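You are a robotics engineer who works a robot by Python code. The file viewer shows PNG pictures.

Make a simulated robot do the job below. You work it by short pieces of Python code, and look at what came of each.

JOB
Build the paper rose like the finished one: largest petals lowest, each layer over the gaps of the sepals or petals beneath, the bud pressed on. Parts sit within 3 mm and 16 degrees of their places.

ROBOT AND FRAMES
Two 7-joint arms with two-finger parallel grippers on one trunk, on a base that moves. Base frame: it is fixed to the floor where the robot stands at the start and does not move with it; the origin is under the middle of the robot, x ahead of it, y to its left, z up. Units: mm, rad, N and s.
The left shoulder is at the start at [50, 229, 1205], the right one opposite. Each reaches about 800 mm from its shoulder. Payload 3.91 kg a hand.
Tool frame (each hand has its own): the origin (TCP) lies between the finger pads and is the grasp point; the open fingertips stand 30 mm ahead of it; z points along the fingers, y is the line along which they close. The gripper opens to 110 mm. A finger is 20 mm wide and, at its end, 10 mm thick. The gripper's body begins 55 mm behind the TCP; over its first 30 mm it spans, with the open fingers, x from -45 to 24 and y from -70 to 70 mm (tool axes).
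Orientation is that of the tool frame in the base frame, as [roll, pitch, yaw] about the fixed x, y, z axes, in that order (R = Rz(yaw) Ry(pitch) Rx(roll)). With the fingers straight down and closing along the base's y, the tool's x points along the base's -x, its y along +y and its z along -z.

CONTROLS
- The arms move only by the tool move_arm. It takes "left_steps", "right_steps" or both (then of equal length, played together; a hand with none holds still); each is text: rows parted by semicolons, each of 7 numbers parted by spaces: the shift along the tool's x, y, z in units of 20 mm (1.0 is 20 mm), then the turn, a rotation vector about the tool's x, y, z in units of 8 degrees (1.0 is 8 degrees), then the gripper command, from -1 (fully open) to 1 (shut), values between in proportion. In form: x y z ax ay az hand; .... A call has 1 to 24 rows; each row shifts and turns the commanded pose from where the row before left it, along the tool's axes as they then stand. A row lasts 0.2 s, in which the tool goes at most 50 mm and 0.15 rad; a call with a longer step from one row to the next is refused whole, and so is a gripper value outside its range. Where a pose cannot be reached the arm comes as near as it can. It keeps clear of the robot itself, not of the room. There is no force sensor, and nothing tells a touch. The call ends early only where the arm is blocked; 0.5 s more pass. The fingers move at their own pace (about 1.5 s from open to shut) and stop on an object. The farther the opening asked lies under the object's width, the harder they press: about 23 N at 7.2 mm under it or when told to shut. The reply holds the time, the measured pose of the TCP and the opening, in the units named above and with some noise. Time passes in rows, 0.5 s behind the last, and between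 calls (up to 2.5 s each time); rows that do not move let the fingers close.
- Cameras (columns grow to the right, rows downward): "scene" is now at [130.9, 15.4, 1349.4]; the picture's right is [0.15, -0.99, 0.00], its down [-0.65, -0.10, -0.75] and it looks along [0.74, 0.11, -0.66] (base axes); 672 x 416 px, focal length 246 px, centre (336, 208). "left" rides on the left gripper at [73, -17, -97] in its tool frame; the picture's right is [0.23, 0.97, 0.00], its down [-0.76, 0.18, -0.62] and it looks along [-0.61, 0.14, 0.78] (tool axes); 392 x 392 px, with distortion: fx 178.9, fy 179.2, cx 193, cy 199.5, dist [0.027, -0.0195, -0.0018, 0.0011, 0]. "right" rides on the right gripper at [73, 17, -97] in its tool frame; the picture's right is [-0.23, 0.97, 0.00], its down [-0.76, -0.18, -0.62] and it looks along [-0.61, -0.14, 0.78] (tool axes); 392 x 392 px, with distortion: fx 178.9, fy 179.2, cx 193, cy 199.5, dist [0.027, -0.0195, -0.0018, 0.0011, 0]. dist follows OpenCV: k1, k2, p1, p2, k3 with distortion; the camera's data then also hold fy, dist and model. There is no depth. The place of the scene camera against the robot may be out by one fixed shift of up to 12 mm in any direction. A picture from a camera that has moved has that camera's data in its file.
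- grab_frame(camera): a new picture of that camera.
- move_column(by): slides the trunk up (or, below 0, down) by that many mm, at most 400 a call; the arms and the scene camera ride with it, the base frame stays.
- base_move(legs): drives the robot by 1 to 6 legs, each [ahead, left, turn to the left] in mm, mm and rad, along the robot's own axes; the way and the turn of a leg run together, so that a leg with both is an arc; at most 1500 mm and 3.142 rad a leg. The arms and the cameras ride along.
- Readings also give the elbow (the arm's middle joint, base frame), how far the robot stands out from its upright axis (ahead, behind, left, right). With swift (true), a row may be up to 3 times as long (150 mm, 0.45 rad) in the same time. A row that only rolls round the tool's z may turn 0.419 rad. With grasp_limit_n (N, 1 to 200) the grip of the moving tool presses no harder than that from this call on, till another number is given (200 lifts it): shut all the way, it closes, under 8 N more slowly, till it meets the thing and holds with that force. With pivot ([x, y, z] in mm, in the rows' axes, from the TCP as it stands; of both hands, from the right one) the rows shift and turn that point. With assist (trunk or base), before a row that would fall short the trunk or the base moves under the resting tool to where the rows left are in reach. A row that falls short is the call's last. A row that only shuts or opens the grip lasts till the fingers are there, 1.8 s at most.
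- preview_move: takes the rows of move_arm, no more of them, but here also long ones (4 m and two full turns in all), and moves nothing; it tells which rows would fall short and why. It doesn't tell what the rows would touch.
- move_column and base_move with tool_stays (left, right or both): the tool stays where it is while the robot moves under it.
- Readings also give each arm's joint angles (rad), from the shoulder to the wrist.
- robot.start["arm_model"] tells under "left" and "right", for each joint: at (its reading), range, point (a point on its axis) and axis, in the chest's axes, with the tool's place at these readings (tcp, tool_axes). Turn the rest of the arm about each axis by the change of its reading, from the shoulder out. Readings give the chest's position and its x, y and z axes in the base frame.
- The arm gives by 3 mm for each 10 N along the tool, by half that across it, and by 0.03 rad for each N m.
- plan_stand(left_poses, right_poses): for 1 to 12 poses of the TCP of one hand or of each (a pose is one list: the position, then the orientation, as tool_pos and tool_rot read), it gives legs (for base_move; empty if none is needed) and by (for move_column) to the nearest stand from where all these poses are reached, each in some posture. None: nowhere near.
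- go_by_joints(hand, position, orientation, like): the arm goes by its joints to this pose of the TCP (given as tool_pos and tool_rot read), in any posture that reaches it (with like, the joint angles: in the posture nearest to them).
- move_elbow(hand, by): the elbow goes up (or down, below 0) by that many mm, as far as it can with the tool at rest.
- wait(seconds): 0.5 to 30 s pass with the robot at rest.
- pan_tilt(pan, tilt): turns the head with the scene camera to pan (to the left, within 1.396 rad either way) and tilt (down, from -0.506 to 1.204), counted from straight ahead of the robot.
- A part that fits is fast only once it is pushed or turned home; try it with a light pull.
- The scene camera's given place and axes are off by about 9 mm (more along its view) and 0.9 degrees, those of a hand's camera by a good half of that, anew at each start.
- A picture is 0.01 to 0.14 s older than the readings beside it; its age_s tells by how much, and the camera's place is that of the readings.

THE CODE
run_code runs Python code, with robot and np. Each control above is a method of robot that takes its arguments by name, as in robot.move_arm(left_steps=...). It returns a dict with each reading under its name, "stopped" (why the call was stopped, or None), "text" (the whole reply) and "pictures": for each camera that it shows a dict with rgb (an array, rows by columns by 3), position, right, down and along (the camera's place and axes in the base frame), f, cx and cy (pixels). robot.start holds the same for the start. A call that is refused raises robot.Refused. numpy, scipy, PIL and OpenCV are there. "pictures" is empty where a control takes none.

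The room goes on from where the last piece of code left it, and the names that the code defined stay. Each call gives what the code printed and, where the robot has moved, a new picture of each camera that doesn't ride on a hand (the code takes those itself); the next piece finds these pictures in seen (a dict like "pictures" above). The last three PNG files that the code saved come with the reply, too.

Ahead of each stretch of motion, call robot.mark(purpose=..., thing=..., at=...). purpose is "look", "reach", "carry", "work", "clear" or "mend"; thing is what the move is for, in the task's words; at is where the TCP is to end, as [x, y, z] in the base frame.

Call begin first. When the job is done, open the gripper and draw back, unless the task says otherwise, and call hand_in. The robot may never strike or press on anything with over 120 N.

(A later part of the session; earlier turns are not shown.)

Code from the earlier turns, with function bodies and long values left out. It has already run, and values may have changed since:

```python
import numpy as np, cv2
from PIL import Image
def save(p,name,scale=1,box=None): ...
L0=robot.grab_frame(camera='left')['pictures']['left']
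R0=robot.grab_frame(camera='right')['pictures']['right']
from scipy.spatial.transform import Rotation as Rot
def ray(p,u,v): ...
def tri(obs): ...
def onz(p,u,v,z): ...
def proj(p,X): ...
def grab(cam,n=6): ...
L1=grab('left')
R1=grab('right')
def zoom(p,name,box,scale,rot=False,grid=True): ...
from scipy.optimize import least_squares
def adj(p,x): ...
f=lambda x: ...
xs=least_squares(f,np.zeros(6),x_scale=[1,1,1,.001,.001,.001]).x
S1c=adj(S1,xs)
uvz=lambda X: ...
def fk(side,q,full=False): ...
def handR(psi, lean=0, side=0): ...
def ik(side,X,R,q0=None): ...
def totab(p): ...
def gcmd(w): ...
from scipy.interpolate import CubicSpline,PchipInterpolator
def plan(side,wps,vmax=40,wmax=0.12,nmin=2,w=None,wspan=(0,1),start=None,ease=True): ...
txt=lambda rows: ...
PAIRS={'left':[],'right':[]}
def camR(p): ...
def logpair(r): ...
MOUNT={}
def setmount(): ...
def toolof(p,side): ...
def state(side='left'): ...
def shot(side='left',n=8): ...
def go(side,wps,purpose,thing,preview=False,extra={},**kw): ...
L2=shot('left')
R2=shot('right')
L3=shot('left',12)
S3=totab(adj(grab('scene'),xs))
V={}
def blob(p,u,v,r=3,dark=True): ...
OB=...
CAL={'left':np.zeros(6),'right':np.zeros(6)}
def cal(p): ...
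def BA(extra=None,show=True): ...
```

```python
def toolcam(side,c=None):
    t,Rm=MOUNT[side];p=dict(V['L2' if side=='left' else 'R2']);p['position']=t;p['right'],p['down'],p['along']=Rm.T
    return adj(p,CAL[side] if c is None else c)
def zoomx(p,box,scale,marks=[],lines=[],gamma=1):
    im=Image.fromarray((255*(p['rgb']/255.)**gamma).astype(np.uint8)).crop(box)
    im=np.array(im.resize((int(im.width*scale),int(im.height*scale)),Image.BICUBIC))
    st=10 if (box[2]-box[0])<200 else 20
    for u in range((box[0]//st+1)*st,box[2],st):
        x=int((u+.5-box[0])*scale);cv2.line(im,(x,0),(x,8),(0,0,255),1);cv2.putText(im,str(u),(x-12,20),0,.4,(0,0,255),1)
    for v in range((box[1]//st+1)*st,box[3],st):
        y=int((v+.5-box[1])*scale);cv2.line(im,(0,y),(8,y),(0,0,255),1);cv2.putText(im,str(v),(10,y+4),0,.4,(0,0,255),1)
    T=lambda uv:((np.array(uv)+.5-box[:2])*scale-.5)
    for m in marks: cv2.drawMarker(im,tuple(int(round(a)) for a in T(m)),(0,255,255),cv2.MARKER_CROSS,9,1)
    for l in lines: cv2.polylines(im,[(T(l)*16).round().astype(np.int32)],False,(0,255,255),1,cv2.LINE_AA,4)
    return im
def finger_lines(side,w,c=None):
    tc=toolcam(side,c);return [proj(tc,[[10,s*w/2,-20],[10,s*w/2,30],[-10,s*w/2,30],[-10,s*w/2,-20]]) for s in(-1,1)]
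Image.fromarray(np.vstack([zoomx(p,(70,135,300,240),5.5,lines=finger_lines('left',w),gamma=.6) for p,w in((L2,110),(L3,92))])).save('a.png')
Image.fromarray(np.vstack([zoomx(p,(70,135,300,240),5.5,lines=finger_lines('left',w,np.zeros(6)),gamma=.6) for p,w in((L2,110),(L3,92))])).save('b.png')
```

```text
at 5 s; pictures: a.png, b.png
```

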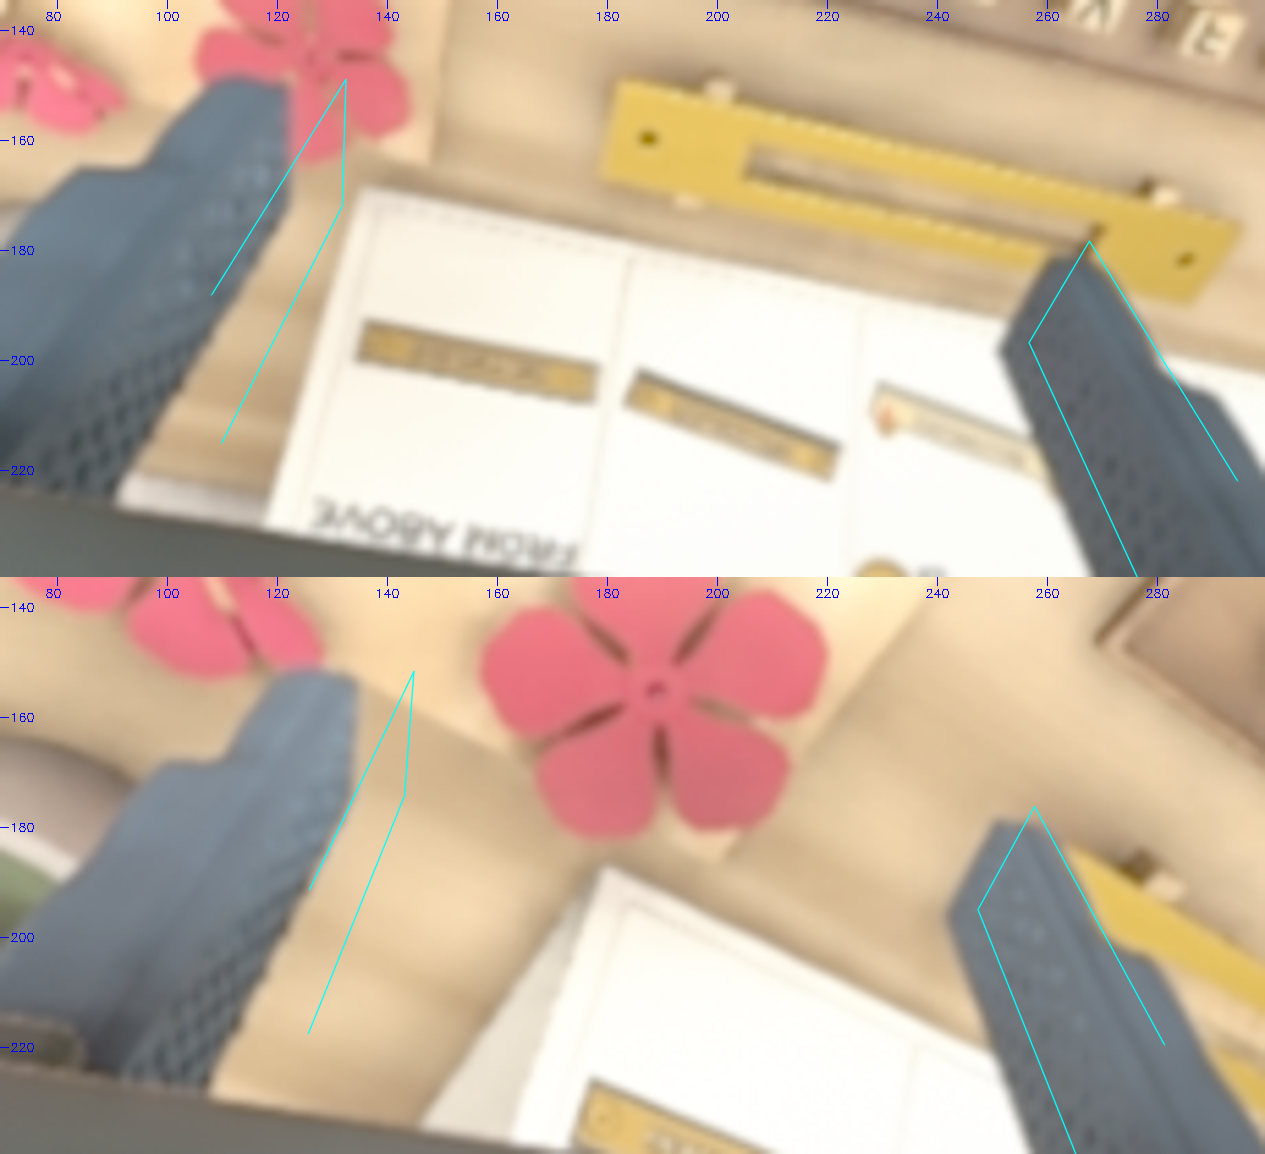

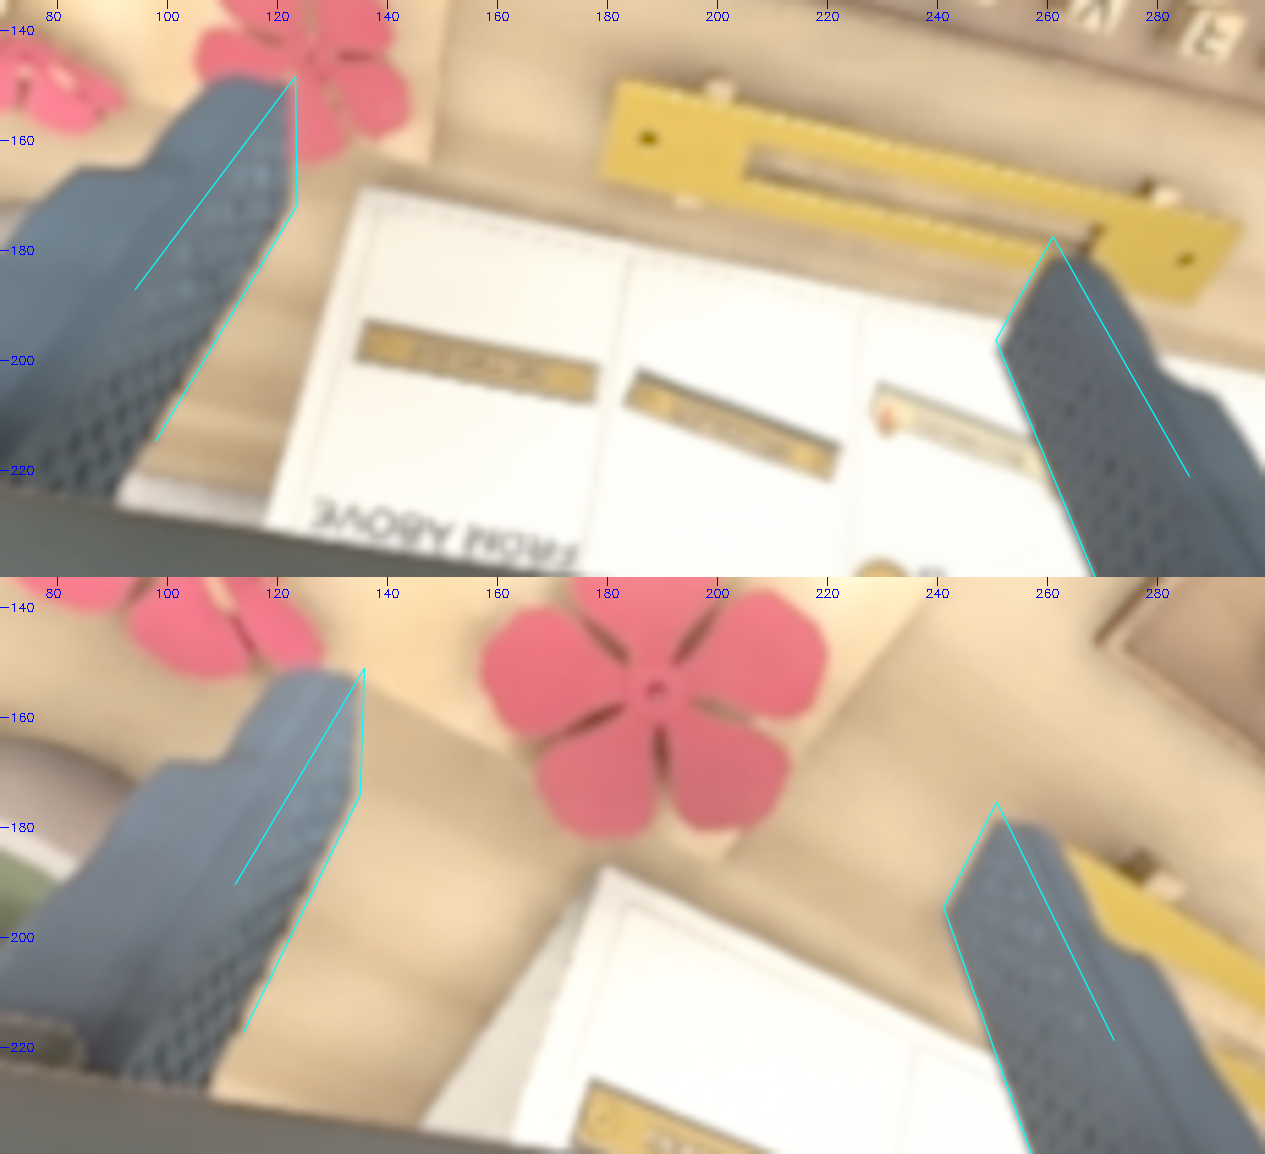

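```python
FING={'left':[(110,-1,1,(121.9,149.8)),(110,-1,-1,(122.2,172.3)),(110,1,1,(260,181.4)),(110,1,-1,(250.8,198.1)),(92,-1,1,(134.4,152.9)),(92,-1,-1,(133.7,175)),(92,1,1,(250.8,178.7)),(92,1,-1,(241.3,196))],
'right':[(110,-1,1,(124.3,175.9)),(110,-1,-1,(133.5,193.1)),(110,1,1,(264.3,147.1)),(110,1,-1,(263.5,166.7))]}
del OB['red']['L1']
STAND={k:int(k[1]) if k[1] in '01' and len(k)==2 else 2 for k in V}
def shiftp(p,t,rv,c=None):
    q=dict(p);Rm=Rot.from_rotvec(rv).as_matrix();c=p['position'] if c is None else np.array(c,float)
    q['position']=Rm@(p['position']-c)+c+t
    for k in('right','down','along'):q[k]=Rm@p[k]
    return q
def BA(show=True,sp=0.5,sr=0.0007):
    names=list(OB);X0=np.array([tri([(cal(V[k]),*uv) for k,uv in OB[n].items()])[0] for n in names]);ks=list(V);nv=len(ks)
    def cams(x):
        C={'left':x[:6],'right':x[6:12]};out={}
        for j,k in enumerate(ks):
            d=x[20+6*j:26+6*j];p=shiftp(adj(V[k],C[V[k]['side']]),d[:3],d[3:])
            st=STAND.get(k,2)
            if st<2: e=x[12+3*st:15+3*st];p=shiftp(p,[e[0],e[1],0],[0,0,e[2]],[200,145,0])
            out[k]=p
        return C,out
    def f(x):
        C,cs=cams(x);X=x[20+6*nv:].reshape(-1,3);out=[]
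        for k in V:
            idx=[i for i,n in enumerate(names) if k in OB[n]]
            if idx: out.append(((proj(cs[k],X[idx])-np.array([OB[names[i]][k] for i in idx]))/.3).ravel())
        for s in FING:
            tc=toolcam(s,C[s]);out.append(((proj(tc,[[b*(9.5+x[18]),a*(w/2+x[19]),30] for w,a,b,uv in FING[s]])-np.array([q[3] for q in FING[s]]))/.5).ravel())
        zs=X[[names.index(n) for n in('matNL','matNR','matFR','matFL')],2];out.append((zs-zs.mean())/.1)
        out.append(np.r_[x[:3]/3,x[3:6]/.006,x[6:9]/3,x[9:12]/.006,x[12:18]/np.array([3,3,.005]*2),x[18]/.5,x[19]/.4,x[20:20+6*nv]/np.array(([sp]*3+[sr]*3)*nv)])
        return np.concatenate(out)
    x0=np.r_[np.zeros(20+6*nv),X0.ravel()]
    s=least_squares(f,x0,x_scale='jac',loss='soft_l1',f_scale=1.5)
    CAL['left'],CAL['right']=s.x[:6],s.x[6:12]
    sd=np.sqrt(np.diag(np.linalg.inv(s.jac.T@s.jac)));C,cs=cams(s.x)
    PT={n:s.x[20+6*nv:].reshape(-1,3)[i] for i,n in enumerate(names)}
    if show:
        print(CAL,sd[:12],'cost',s.cost,'stand',s.x[12:20])
        for j,k in enumerate(ks):print(k,s.x[20+6*j:26+6*j])
        for n in names: print(n,PT[n].round(1),{k:(proj(cs[k],PT[n])[0]-uv).round(1).tolist() for k,uv in OB[n].items()})
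    return PT,cs
PT,CS=BA()
print(PAIRS['left'][-1][0])
```

```text
{'left': array([-0.0385, -0.9556,  0.3557,  0.004 ,  0.0041, -0.0069]), 'right': array([-0.2024,  0.3493,  1.256 , -0.0072,  0.0032, -0.0106])} [0.4029 0.4726 1.2426 0.0029 0.0023 0.002  0.4246 0.5019 1.2083 0.0025 0.0022 0.0021] cost 45.89788912744286 stand [ 2.2449  3.8763 -0.004   0.1898 -1.3015  0.0012 -0.2797  0.4933]
L0 [ 0.1769 -0.0524  0.6039 -0.     -0.0005 -0.0001]
L1 [ 0.167  -0.171  -0.0703 -0.0001  0.0001  0.0001]
R0 [-0.1181  0.1362 -0.0534  0.0001  0.0001  0.0001]
R1 [-0.1614  0.1341  0.0945  0.0002  0.0001  0.0001]
L2 [-0.4778  0.3607  0.0171  0.0004  0.0003 -0.0002]
R2 [ 0.136   0.0094 -0.156  -0.0003 -0.0002  0.    ]
L3 [ 0.2165 -0.4428 -0.3341 -0.0002 -0.      0.0001]
matNL [631.  351.7 843.2] {'L0': [-0.0, 0.2], 'L1': [0.1, -0.1], 'R1': [0.4, -0.0], 'L2': [-0.1, 0.2], 'R2': [-0.2, -0.1], 'L3': [-0.0, -0.1]}
matNR [629.9 163.5 843.2] {'L0': [-0.3, -0.2], 'R0': [0.2, -0.1], 'L1': [-0.0, -0.1], 'R1': [0.8, 0.2], 'R2': [0.0, 0.2]}
matFR [838.4 160.5 843.2] {'L1': [0.1, 0.0], 'R1': [-0.5, 0.1], 'L2': [-0.1, 0.0], 'R2': [0.1, 0.1], 'L3': [0.1, -0.1]}
matFL [839.2 351.  843.2] {'L1': [0.5, 0.1], 'L2': [0.1, -0.1], 'L3': [-0.3, -0.1]}
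stemtop [572.2 258.2 942.8] {'L1': [-0.2, 0.6], 'R1': [-0.2, -0.2], 'R2': [0.2, -1.0]}
sepalhub [572.4 258.3 915.8] {'L1': [0.1, -0.3], 'R1': [0.1, -0.0], 'R2': [-0.1, 0.6]}
pinkR [661.3 201.9 856.4] {'L1': [0.1, 0.0], 'R1': [0.0, 0.1], 'L2': [-0.1, 0.0], 'R2': [-0.0, -0.2]}
pinkL [662.2 311.9 858.2] {'L1': [-0.2, -0.0], 'R1': [-0.0, 0.1], 'L2': [0.1, -0.4], 'R2': [0.2, 0.0], 'L3': [-0.1, 0.2]}
light [732.7 201.7 858.1] {'L1': [0.2, -0.0], 'R1': [-0.3, 0.1], 'L2': [-0.1, -0.0], 'R2': [0.2, 0.1], 'L3': [0.0, -0.0]}
red [799.8 308.6 856.5] {'L2': [-0.0, 0.1], 'L3': [0.0, -0.0]}
peg [806.4 200.3 852.9] {'L1': [-0.5, -0.3], 'R1': [-0.0, -0.0], 'L2': [0.4, -0.5], 'R2': [0.1, 0.1], 'L3': [-0.1, 0.3]}
board [853.  324.8 846.2] {'L1': [0.1, -0.0], 'L2': [-0.1, 0.2], 'L3': [0.1, -0.1]}
nut [669.2 415.4 851.2] {'L0': [0.2, 0.9], 'L1': [-0.0, 0.0], 'R1': [-0.0, -0.1], 'L2': [0.1, 0.0], 'R2': [-0.6, 0.1], 'L3': [0.1, -0.1]}
nut2 [671.4 664.7 851.9] {'L1': [-0.1, -0.0], 'L2': [0.0, 0.0]}
brass [802.1 428.6 856.8] {'L1': [-0.2, 0.1], 'R1': [0.1, -0.1], 'L2': [0.0, 0.2], 'R2': [-0.1, -0.2]}
brass2 [803.7 648.2 856.2] {'L2': [-0.0, 0.1], 'L3': [0.0, -0.1]}
[ 73.245  -17.1317 -95.8436]
at 5 s; pictures: none, as the robot has not moved
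```

```python
from scipy.ndimage import map_coordinates,gaussian_filter
SK=np.array([0,.15,.3,.5,.68,.82,.92,.97,1.0]);PROF=np.array([.15,.33,.58,.88,1,.88,.6,.35,.0])
SS=np.r_[np.linspace(0.04,.8,12),.84,.88,.92,.95,.975,.992]
def petal(sh,prof=None):
    L,al,k,W,cup,z0=sh[:6];prof=PROF if prof is None else prof
    s=np.r_[SS,1,SS[::-1]];sg=np.r_[np.ones(len(SS)),0,-np.ones(len(SS))]
    y=W*PchipInterpolator(SK,prof)(s)*sg
    h=k*4*s*(1-s)*-1+cup*(y/W)**2;a=np.radians(al)
    return np.c_[6+L*s*np.cos(a)-h*np.sin(a),y,z0+L*s*np.sin(a)+h*np.cos(a)]
def layerR(po): return Rot.from_rotvec(np.radians([po[3],po[4],0])).as_matrix()@Rot.from_euler('z',po[5],degrees=True).as_matrix()
def layer(po,sh,prof=None):
    p=petal(sh,prof);R=layerR(po)
    return np.array([p@(R@Rot.from_euler('z',72*i,degrees=True).as_matrix()).T+po[:3] for i in range(5)])
def feat(p,kind='pink'):
    a=p['rgb'].astype(float)
    if kind=='pink': return (a[...,0]+a[...,2])/2-a[...,1]
    if kind=='green': return 1.5*a[...,1]-a[...,0]-.2*a[...,2]
def occl(p):
    a=p['rgb'].astype(float);m=((a[...,2]>a[...,0]-3)&(a[...,0]<125)).astype(np.uint8)
    m=cv2.morphologyEx(m,cv2.MORPH_OPEN,np.ones((3,3)))
    return cv2.dilate(m,np.ones((5,5)))
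def edges(p,po,sh,prof,rng,kind,thr):
    F=gaussian_filter(feat(p,kind),.5);M=layer(po,sh,prof);uv=proj(p,M.reshape(-1,3)).reshape(5,-1,2)
    o=np.floor(uv.reshape(-1,2).min(0))-6;sz=(np.ceil(uv.reshape(-1,2).max(0))+6-o).astype(int)
    if sz.max()>600: return np.zeros(0,int),np.zeros((0,2)),np.zeros((0,2))
    sil=np.zeros((sz[1]*4,sz[0]*4),np.uint8);N=[]
    t=np.linspace(0,6.28,20);hub=proj(p,np.c_[7*np.cos(t),7*np.sin(t),0*t]@layerR(po).T+po[:3])
    for q in list(uv)+[hub]: cv2.fillPoly(sil,[((q-o)*4).round().astype(np.int32)],1)
    for q in uv:
        d=np.roll(q,-1,0)-np.roll(q,1,0);ar=np.sum(q[:,0]*d[:,1]);n=np.c_[d[:,1],-d[:,0]]*np.sign(ar);N.append(n/np.linalg.norm(n,axis=1)[:,None])
    uv=uv.reshape(-1,2);N=np.vstack(N);oc=occl(p)|p.get('excl',0);H,Wd=F.shape
    at=lambda q:sil[((q[:,1]-o[1])*4).round().astype(int),((q[:,0]-o[0])*4).round().astype(int)]
    ok=(at(uv+N*1.)==0)&(at(uv+N*2.5)==0)&(at(uv-N*1.5)==1)&(uv.min(1)>3)&(uv[:,0]<Wd-4)&(uv[:,1]<H-4)
    ts=np.arange(-rng-1,rng+1.01,.25);idx=[];E=[]
    for i in np.where(ok)[0]:
        q=uv[i]+ts[:,None]*N[i];v=map_coordinates(F,q.T[::-1],order=1,mode='nearest');g=gaussian_filter(-np.gradient(v,ts),1.5)
        j=4+np.argmax((g*np.exp(-.5*(ts/(rng*1.2))**2))[4:-4])
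        if g[j]<thr or g[j]<g[j-1] or g[j]<g[j+1]: continue
        e=uv[i]+N[i]*(ts[j]+.25*.5*(g[j-1]-g[j+1])/(g[j-1]-2*g[j]+g[j+1]-1e-9))
        if oc[int(np.clip(round(e[1]),0,H-1)),int(np.clip(round(e[0]),0,Wd-1))]: continue
        idx.append(i);E.append(e)
    return np.array(idx,int),np.array(E).reshape(-1,2),N[np.array(idx,int)]
def fitlayer(views,po,sh,spo=(5,5,5,.01,.01,20),ssh=(5,10,1,3,1.5,1),prof=None,sprof=1e-4,holes=[],rngs=(3,2,1.5,1.2,1.2),kind='pink',thr=3.5,hs=.25):
    prof=PROF if prof is None else prof
    x0=np.r_[po,sh,prof[:-1]];x=x0.copy();sg=np.r_[spo,ssh,np.ones(len(prof)-1)*sprof]
    for rng in rngs:
        ED=[edges(p,x[:6],x[6:12],np.r_[x[12:],0],rng,kind,thr) for p in views]
        def f(z):
            x=x0+z*sg;M=layer(x[:6],x[6:12],np.r_[x[12:],0]).reshape(-1,3)
            return np.concatenate([((proj(p,M[i])-e)*n).sum(1)/.5 for p,(i,e,n) in zip(views,ED) if len(i)]+[(proj(p,x[:3])[0]-uv)/hs for p,uv in holes]+[z])
        s=least_squares(f,(x-x0)/sg,loss='soft_l1');x=x0+s.x*sg
    sd=np.sqrt(np.diag(np.linalg.inv(s.jac.T@s.jac)))*sg
    print('pose',x[:6].round(2),'sd',sd[:6].round(2),'shape',x[6:12].round(2),'n',[len(e[0]) for e in ED],'rms px',(s.fun[:-len(x)].std()*.5).round(2),'tip r,z',petal(x[6:12])[len(SS)][[0,2]].round(1))
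    return x[:6],x[6:12],np.r_[x[12:],0]
def showfit(views,po,sh,name,prof=None,size=450,marks=[],pad=8):
    ims=[]
    for p in views:
        uv=proj(p,layer(po,sh,prof).reshape(-1,3));c=(uv.min(0)+uv.max(0))/2;h=int((uv.max(0)-uv.min(0)).max()/2+pad);c=c.round().astype(int)
        im=zoomx(p,(c[0]-h,c[1]-h,c[0]+h,c[1]+h),size/(2*h),marks=list(proj(p,[po[:3]]+list(marks))),lines=list(uv.reshape(5,-1,2)));ims.append(cv2.resize(im,(size,size)))
    while len(ims)>3 and len(ims)%3: ims.append(ims[0]*0)
    Image.fromarray(np.vstack([np.hstack(ims[i:i+3]) for i in range(0,len(ims),3)])).save(name)
LY={}
vs=[CS[k] for k in('L3','L2','L1','R2')]
po,sh,pf=fitlayer(vs,np.r_[PT['red'],0,0,0],np.array([32,18,0,14.5,1,-2]),sprof=.1,holes=[(CS[k],uv) for k,uv in OB['red'].items()],spo=(5,5,5,3,3,20),rngs=(4,3,2,1.5,1.2,1.2))
print(pf);LY['red']=(po,sh);showfit(vs,po,sh,'a.png',pf)
```

```text
pose [799.54 308.56 857.35   0.63  -0.55  -0.31] sd [0.16 0.1  0.7  0.5  0.5  0.21] shape [32.08 12.37 -0.74 14.07  0.26  0.85] n [110, 60, 40, 26] rms px 0.15 tip r,z [37.3  7.7]
[0.1613 0.3519 0.5917 0.907  1.0161 0.8394 0.5371 0.3382 0.    ]
at 5 s; pictures: a.png
```

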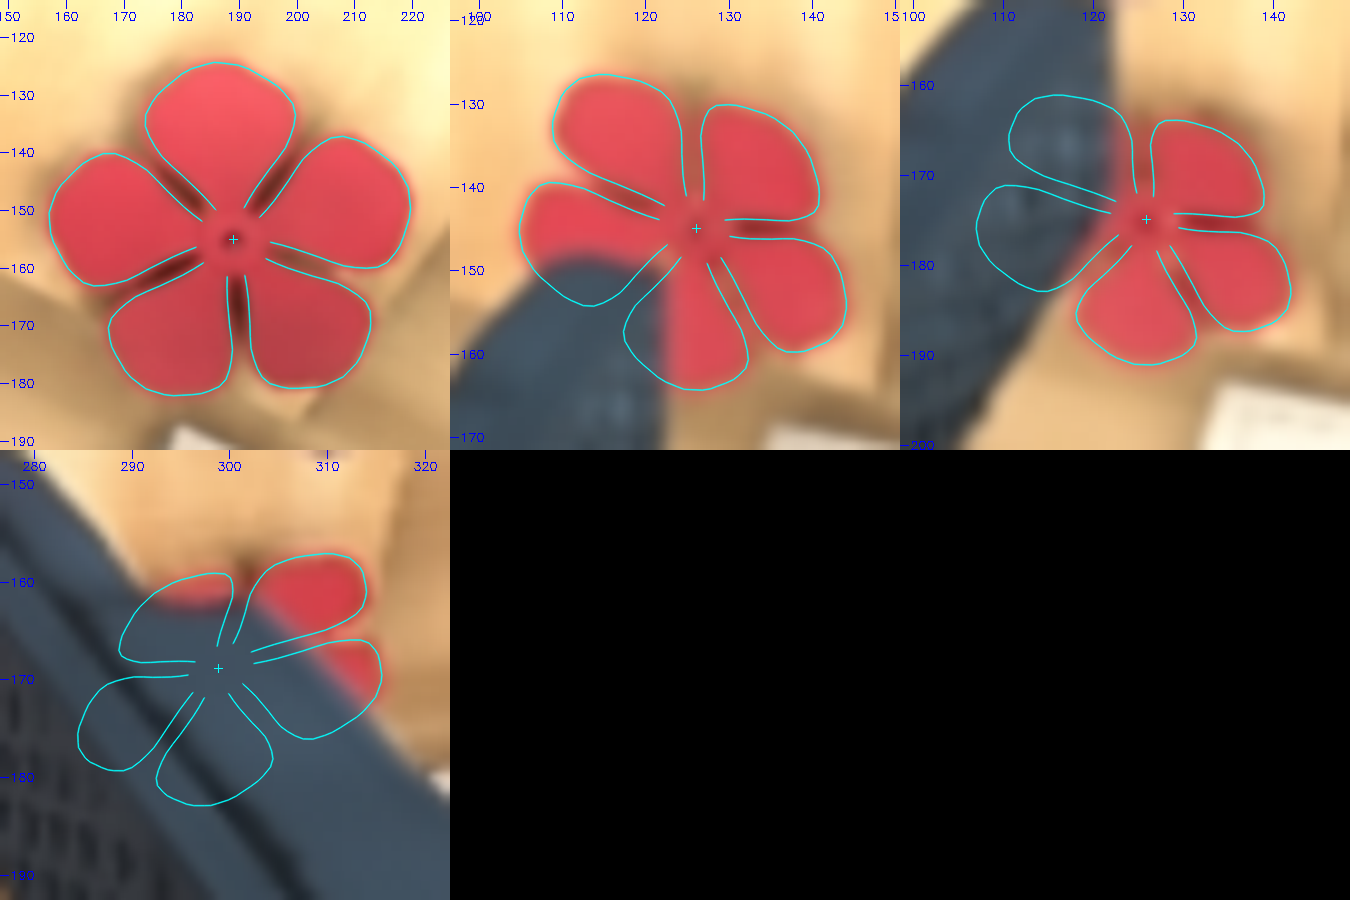

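```python
PROF=pf.copy()
def score(views,po,sh):
    t=0
    for p in views:
        F=p.setdefault('_F',gaussian_filter(feat(p),.7));M=layer(po,sh);c=M.mean(1,keepdims=True)
        a=proj(p,(c+(M-c)*.75)[:,8:-8].reshape(-1,3));t+=np.clip(map_coordinates(F,a.T[::-1],order=1,mode='nearest'),-10,25).mean()
    return t
for n,sh,ks in(('pinkR',[29,38,0,12.5,.3,0],('L2','L1','R2','R1')),('pinkL',[26,52,0,11,.3,0],('L3','L2','L1','R2','R1')),('light',[22,68,0,9,.3,0],('L3','L2','L1','R2','R1'))):
    vs=[CS[k] for k in ks];sh=np.array(sh,float)
    ph=max(range(0,72,3),key=lambda a:score(vs,np.r_[PT[n],0,0,a],sh))
    po,sh,_=fitlayer(vs,np.r_[PT[n],0,0,ph],sh,holes=[(CS[k],uv) for k,uv in OB[n].items()],rngs=(4,3,3,2,1.5,1.2,1.2),thr=2.5)
    LY[n]=(po,sh);showfit(vs[:3]if n=='pinkR' else [vs[0],vs[1],vs[3]],po,sh,n+'.png')
Image.fromarray(np.vstack([np.array(Image.open(n+'.png')) for n in('pinkR','pinkL','light')])).save('a.png')
vs=[CS[k] for k in('L3','L2','R2','R1')]+[S3,totab(S1c)]
c,e=tri([(CS['L3'],101.5,128.7),(CS['R2'],257.5,185.5),(CS['L2'],73,145.5)]);print(c,e)
sh=np.array([31,25,-.5,13.5,.3,.5])
best=max(((a,tx,ty) for a in range(0,72,6) for tx in(-10,0,10) for ty in(25,35,45)),key=lambda q:score(vs[:4],np.r_[c,q[1],q[2],q[0]],sh));print(best)
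po,sh,_=fitlayer(vs[:4],np.r_[c,best[1],best[2],best[0]],sh,spo=(5,5,5,10,10,20),holes=[(CS['L3'],(101.5,128.7))],rngs=(4,3,3,2,1.5,1.2,1.2),hs=.6)
LY['tilt']=(po,sh);showfit(vs,po,sh,'b.png')
M=layer(po,sh);print(M[:,len(SS)].round(1),M[...,2].min(1).round(1))
```

```text
pose [661.82 202.08 856.68  -0.     0.    33.29] sd [0.07 0.1  0.43 0.01 0.01 0.23] shape [26.6  34.09 -0.41 10.99  1.04  0.39] n [88, 74, 75, 42] rms px 0.17 tip r,z [28.  15.3]
pose [662.64 311.94 858.38   0.     0.    50.9 ] sd [0.06 0.06 0.54 0.01 0.01 0.23] shape [22.96 42.19 -1.46  9.35 -0.07 -0.09] n [45, 78, 55, 56, 66] rms px 0.21 tip r,z [23.  15.3]
pose [732.73 201.71 857.94  -0.     0.    24.36] sd [0.13 0.15 0.47 0.01 0.01 1.04] shape [24.39 65.5   0.7  11.52  2.18 -5.62] n [5, 22, 32, 24, 32] rms px 0.23 tip r,z [16.1 16.6]
[826.8 209.5 855.3] [2.0, 2.7, 0.7]
(12, -10, 45)
pose [828.78 208.94 846.96  -9.84  38.88  13.27] sd [0.6  0.32 0.94 0.64 0.63 1.08] shape [28.91 34.74  1.   14.55 -1.71  0.31] n [20, 3, 49, 48] rms px 0.19 tip r,z [29.8 16.8]
[[861.4 216.7 840.6]
 [839.5 240.7 853.6]
 [817.2 224.5 875.1]
 [825.4 190.4 875.5]
 [852.7 185.7 854.2]] [838.7 839.8 850.  850.2 840.1]
at 5 s; pictures: light.png, a.png, b.png
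```

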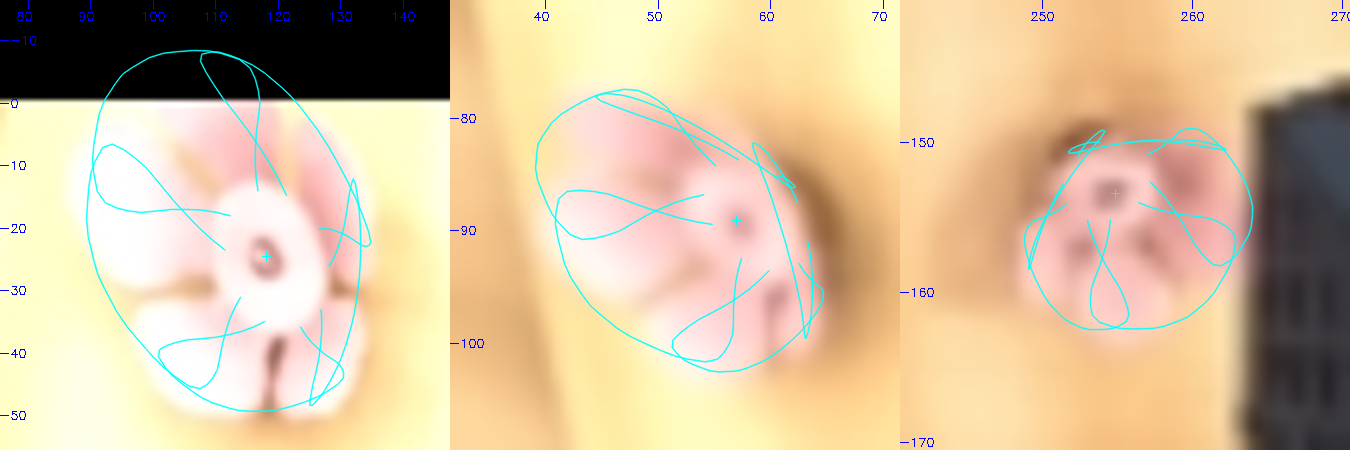

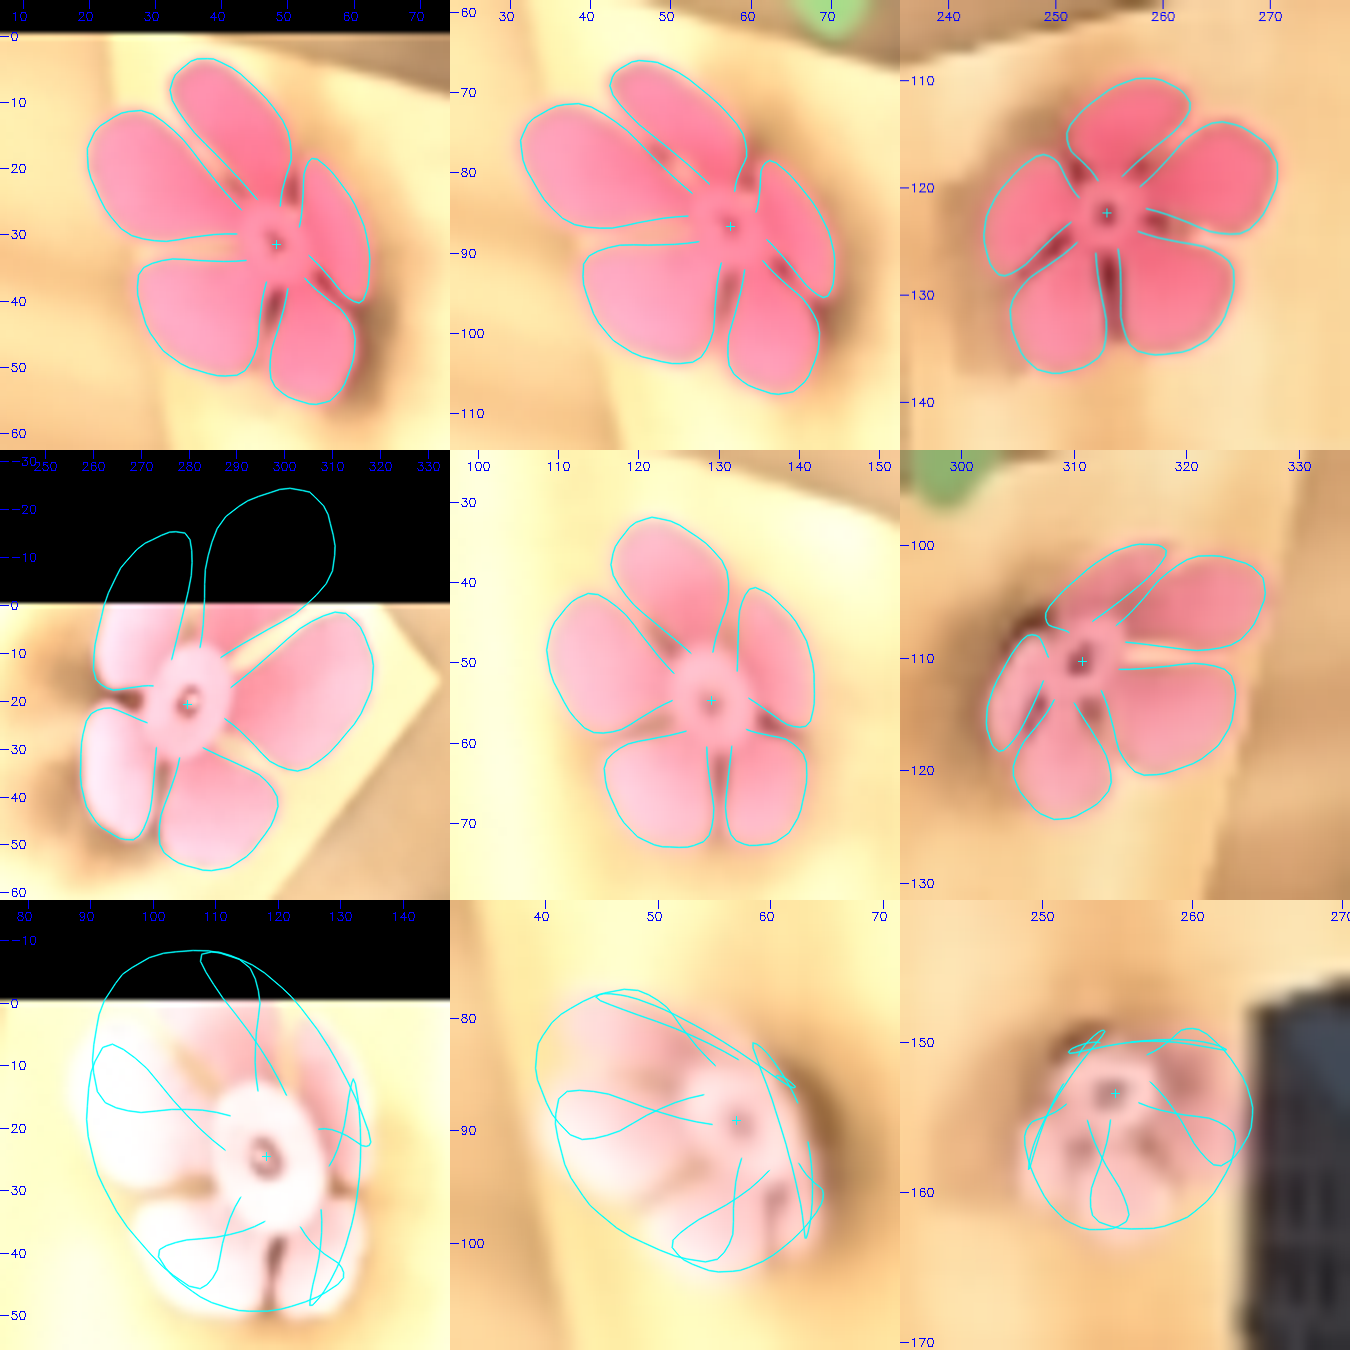

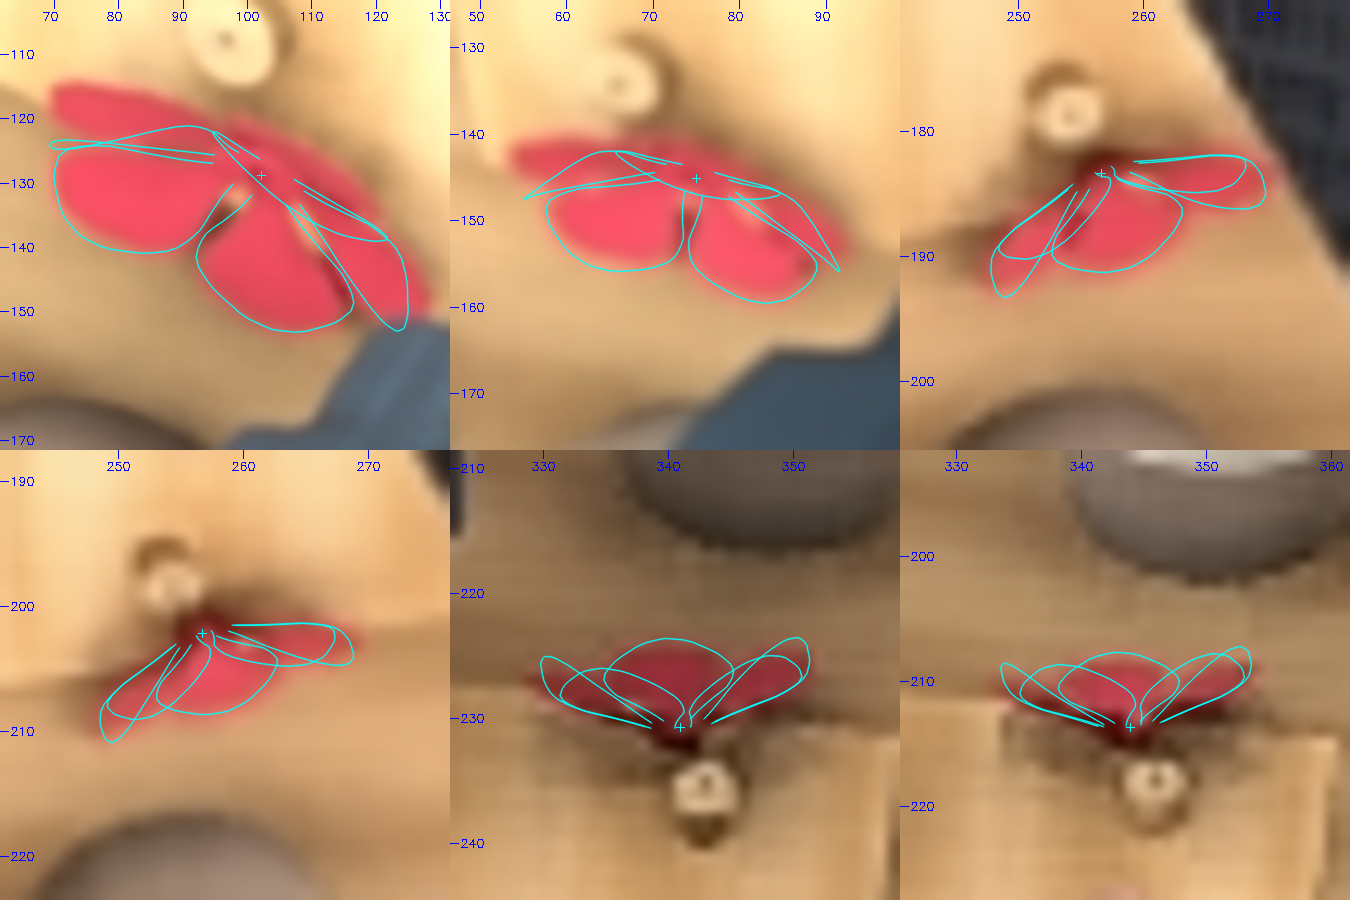

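```python
vs=[CS[k] for k in('L3','L2','R2','R1')]+[S3,totab(S1c)]
po,sh,_=fitlayer(vs[:4],np.array([828,209,850,-8,30,13.]),np.array([29.3,23,-.6,12.6,.4,.4]),spo=(5,5,5,10,10,20),ssh=(1,2,.5,.5,.5,.5),holes=[(CS['L3'],(101.5,128.7))],rngs=(5,4,3,3,2,1.5,1.2,1.2),hs=.6)
LY['tilt']=(po,sh);showfit(vs,po,sh,'b.png')
M=layer(po,sh);print(M[:,len(SS)].round(1),M[...,2].min(1).round(1))
n='light';vs=[CS[k] for k in ('L3','L2','L1','R2','R1')]
po,sh,_=fitlayer(vs,np.r_[PT[n],0,0,24],np.array([20,54,-.7,7.8,.4,0]),ssh=(1,3,.5,.5,.5,.5),holes=[(CS[k],uv) for k,uv in OB[n].items()],rngs=(2,2,1.5,1.2,1.2),thr=2)
LY[n]=(po,sh);showfit([vs[0],vs[1],vs[3]],po,sh,'a.png')
vs=[CS[k] for k in ('L1','R2','R1')]
SPROF=np.array([.25,.35,.55,.85,1,.95,.7,.45,0])
po,sh,SPROF=fitlayer(vs,np.r_[PT['sepalhub'],0,0,-1.6],np.array([38,2,0,7,0,-1.]),prof=SPROF,sprof=.1,holes=[(CS[k],uv) for k,uv in OB['sepalhub'].items()],rngs=(3,2,2,1.5,1.2,1.2),kind='green')
LY['sepal']=(po,sh);showfit(vs,po,sh,'c.png',SPROF)
```

```text
pose [828.11 209.34 848.17  -8.52  31.43  14.43] sd [0.38 0.17 0.6  0.27 0.27 0.4 ] shape [29.11 23.26 -0.65 12.59  0.65  0.35] n [68, 62, 52, 58] rms px 0.19 tip r,z [32.7 11.8]
[[861.  217.8 840.5]
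 [834.7 243.3 852.5]
 [807.8 224.1 872.3]
 [817.5 186.9 872.5]
 [850.4 183.  852.9]] [840.5 845.1 851.1 851.2 845.4]
pose [732.76 201.63 857.83   0.     0.    19.22] sd [0.13 0.16 0.46 0.01 0.01 1.63] shape [19.68 53.52 -0.58  7.68  0.21 -0.15] n [11, 16, 13, 13, 17] rms px 0.28 tip r,z [17.7 15.7]
pose [572.4  258.2  915.91   0.    -0.    -0.52] sd [0.06 0.06 0.38 0.01 0.01 0.11] shape [37.81  1.2  -0.05  6.59  0.67 -0.35] n [66, 102, 108] rms px 0.18 tip r,z [43.8  0.4]
at 5 s; pictures: b.png, a.png, c.png
```

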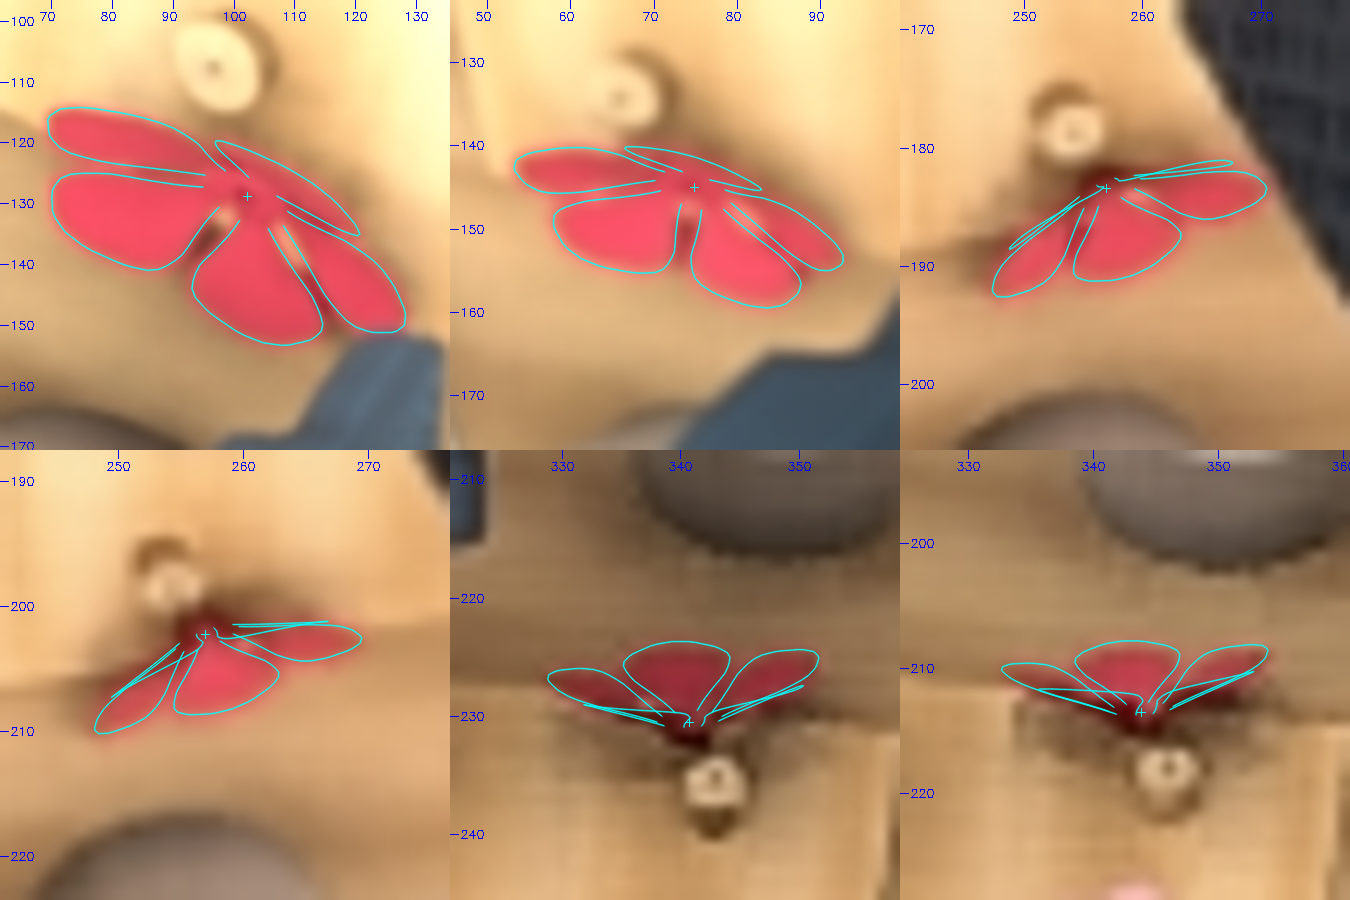

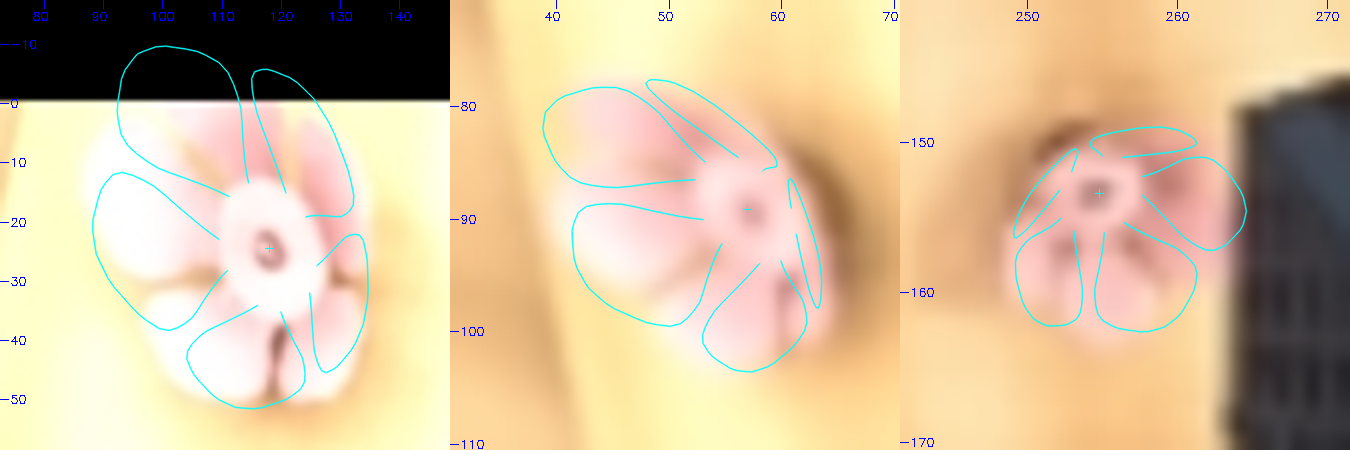

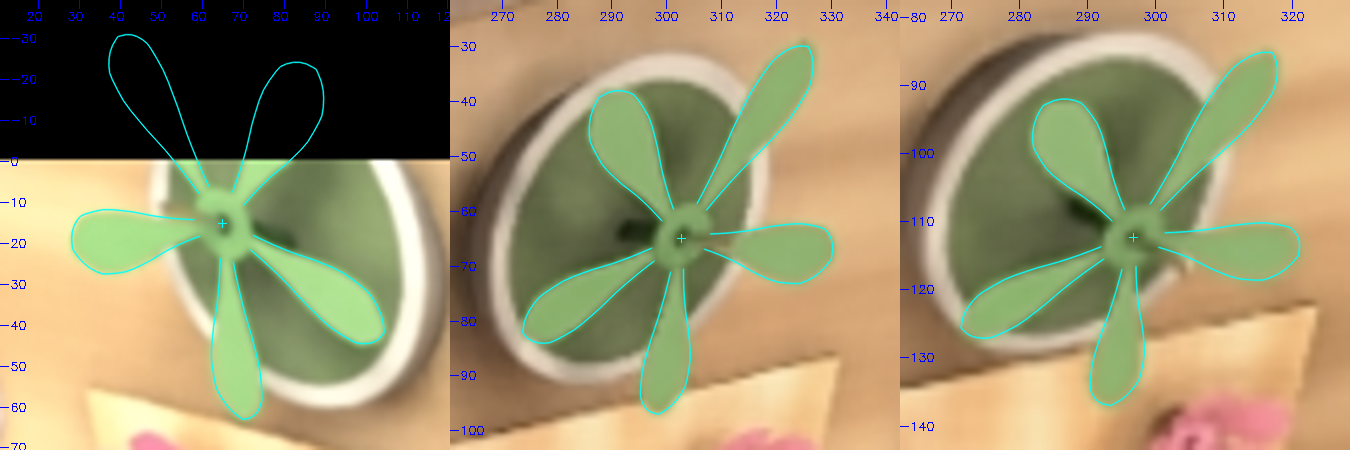

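```python
def support(po,sh,X,R,hw=9.7,zmax=30):
    M=layer(po,sh);M=np.concatenate([M[:,:-1]*(1-t)+M[:,1:]*t for t in np.linspace(0,1,12,endpoint=False)],1).reshape(-1,3)
    T=(M-X)@R;T=T[(abs(T[:,0])<hw)&(T[:,2]<zmax)]
    return T[T[:,1].argmin()],T[T[:,1].argmax()]
po,sh=LY['red'];Rg=handR(17.7);Xg=np.array([799.7,308.5,888.]);a,b=support(po,sh,Xg,Rg);print(a,b)
Xg=Xg+Rg[:,1]*(a[1]+b[1])/2;print(Xg,b[1]-a[1])
r=go('left',[(Xg+[-1,0,30],Rg),(Xg,Rg)],'reach','largest petal layer',w=84,vmax=30)
L4=shot('left',12);c4=cal(L4)
p4,_,_=fitlayer([c4],po,sh,spo=(3,3,3,1,1,5),ssh=[1e-3]*6)
p4,s4,_=fitlayer([c4,CS['L3'],CS['L2']],po,sh,spo=(3,3,3,1,1,5))
X,R=state();print(support(p4,s4,X,R))
Image.fromarray(zoomx(c4,(90,100,300,250),6,marks=proj(c4,p4[:3]),lines=list(proj(c4,layer(p4,s4).reshape(-1,3)).reshape(5,-1,2))+finger_lines('left',84))).save('a.png')
```

```text
[  0.2322 -37.2902  23.2045] [-9.6498 32.6809 23.1025]
[800.4007 306.3045 888.    ] 69.97111360943802
5 rows; at [801.42 308.   887.85] err [ 1.02  1.69 -0.15] rot err [-0.02  0.3   0.15] w 88.2 q [1.351, 0.464, -1.621, 1.208, -1.7, 1.367, -2.068] t 7.0
pose [798.8  309.26 857.32   0.21  -0.61  -0.02] sd [0.27 0.18 0.48 0.47 0.52 0.28] shape [32.08 12.37 -0.74 14.07  0.26  0.85] n [59] rms px 0.19 tip r,z [37.3  7.7]
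pose [799.44 308.58 857.57   0.47  -0.41  -0.33] sd [0.17 0.1  1.08 0.45 0.42 0.21] shape [32.07 12.27 -0.8  14.08  0.07  0.87] n [24, 103, 66] rms px 0.15 tip r,z [37.3  7.7]
(array([  1.786 , -36.2432,  22.7709]), array([-9.5474, 33.7428, 22.8265]))
at 7 s; pictures: scene, a.png
```

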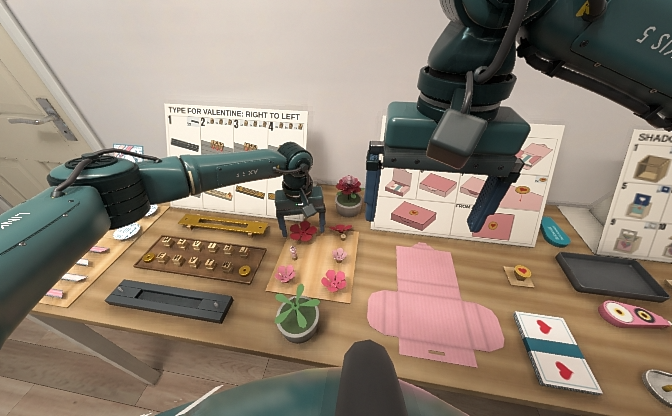

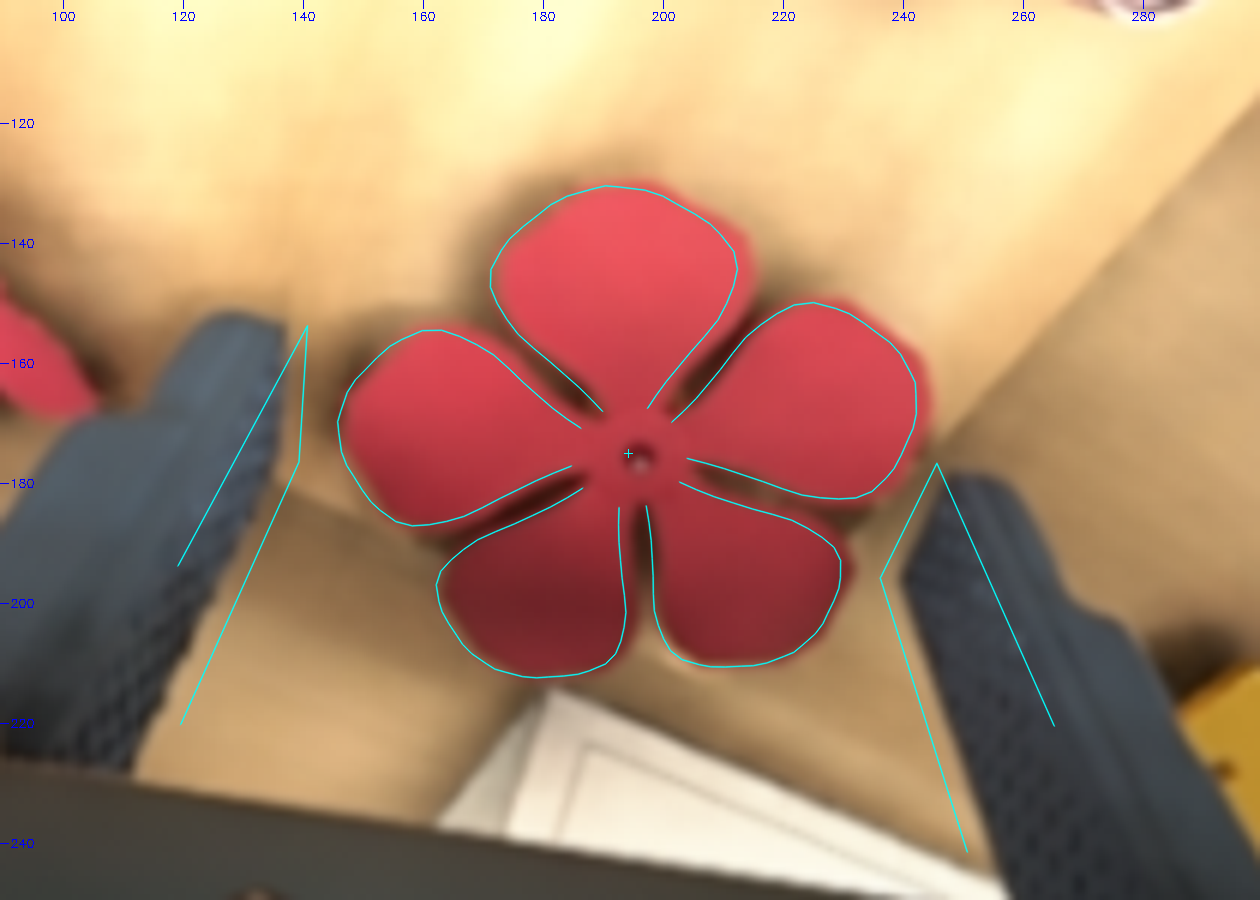

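```python
L4b=shot('left',12);print(L4['position'],L4b['position'],state()[0],L4b['age_s'])
c4=cal(L4b)
p4,s4,_=fitlayer([c4],po,sh,spo=(3,3,3,1,1,5),ssh=[1e-3]*6)
X,R=state();print(support(p4,s4,X,R))
Image.fromarray(zoomx(c4,(90,100,300,250),6,marks=proj(c4,p4[:3]),lines=list(proj(c4,layer(p4,s4).reshape(-1,3)).reshape(5,-1,2))+finger_lines('left',84))).save('a.png')
print([a for a,b in PAIRS['left']]);print(totab(robot.grab_frame(camera='right')['pictures']['right'])['position'],R2['position'])
```

```text
[737.6869 269.062  985.    ] [737.6869 269.062  985.    ] [801.4235 307.998  887.8494] 0.133
pose [798.83 309.24 857.27   0.45  -0.56  -0.09] sd [0.29 0.19 0.51 0.55 0.53 0.28] shape [32.08 12.37 -0.74 14.07  0.26  0.85] n [53] rms px 0.2 tip r,z [37.3  7.7]
(array([  2.0237, -35.4202,  22.9835]), array([-9.5414, 34.603 , 22.9941]))
[array([ 73.0325, -18.0365, -96.0445]), array([ 73.106 , -18.9454, -96.6888]), array([ 73.245 , -17.1317, -95.8436]), array([ 72.8743, -16.6095, -97.7634])]
[ 520.914   100.1944 1259.6   ] [ 521.2292  100.1686 1259.3   ]
at 7 s; pictures: a.png
```

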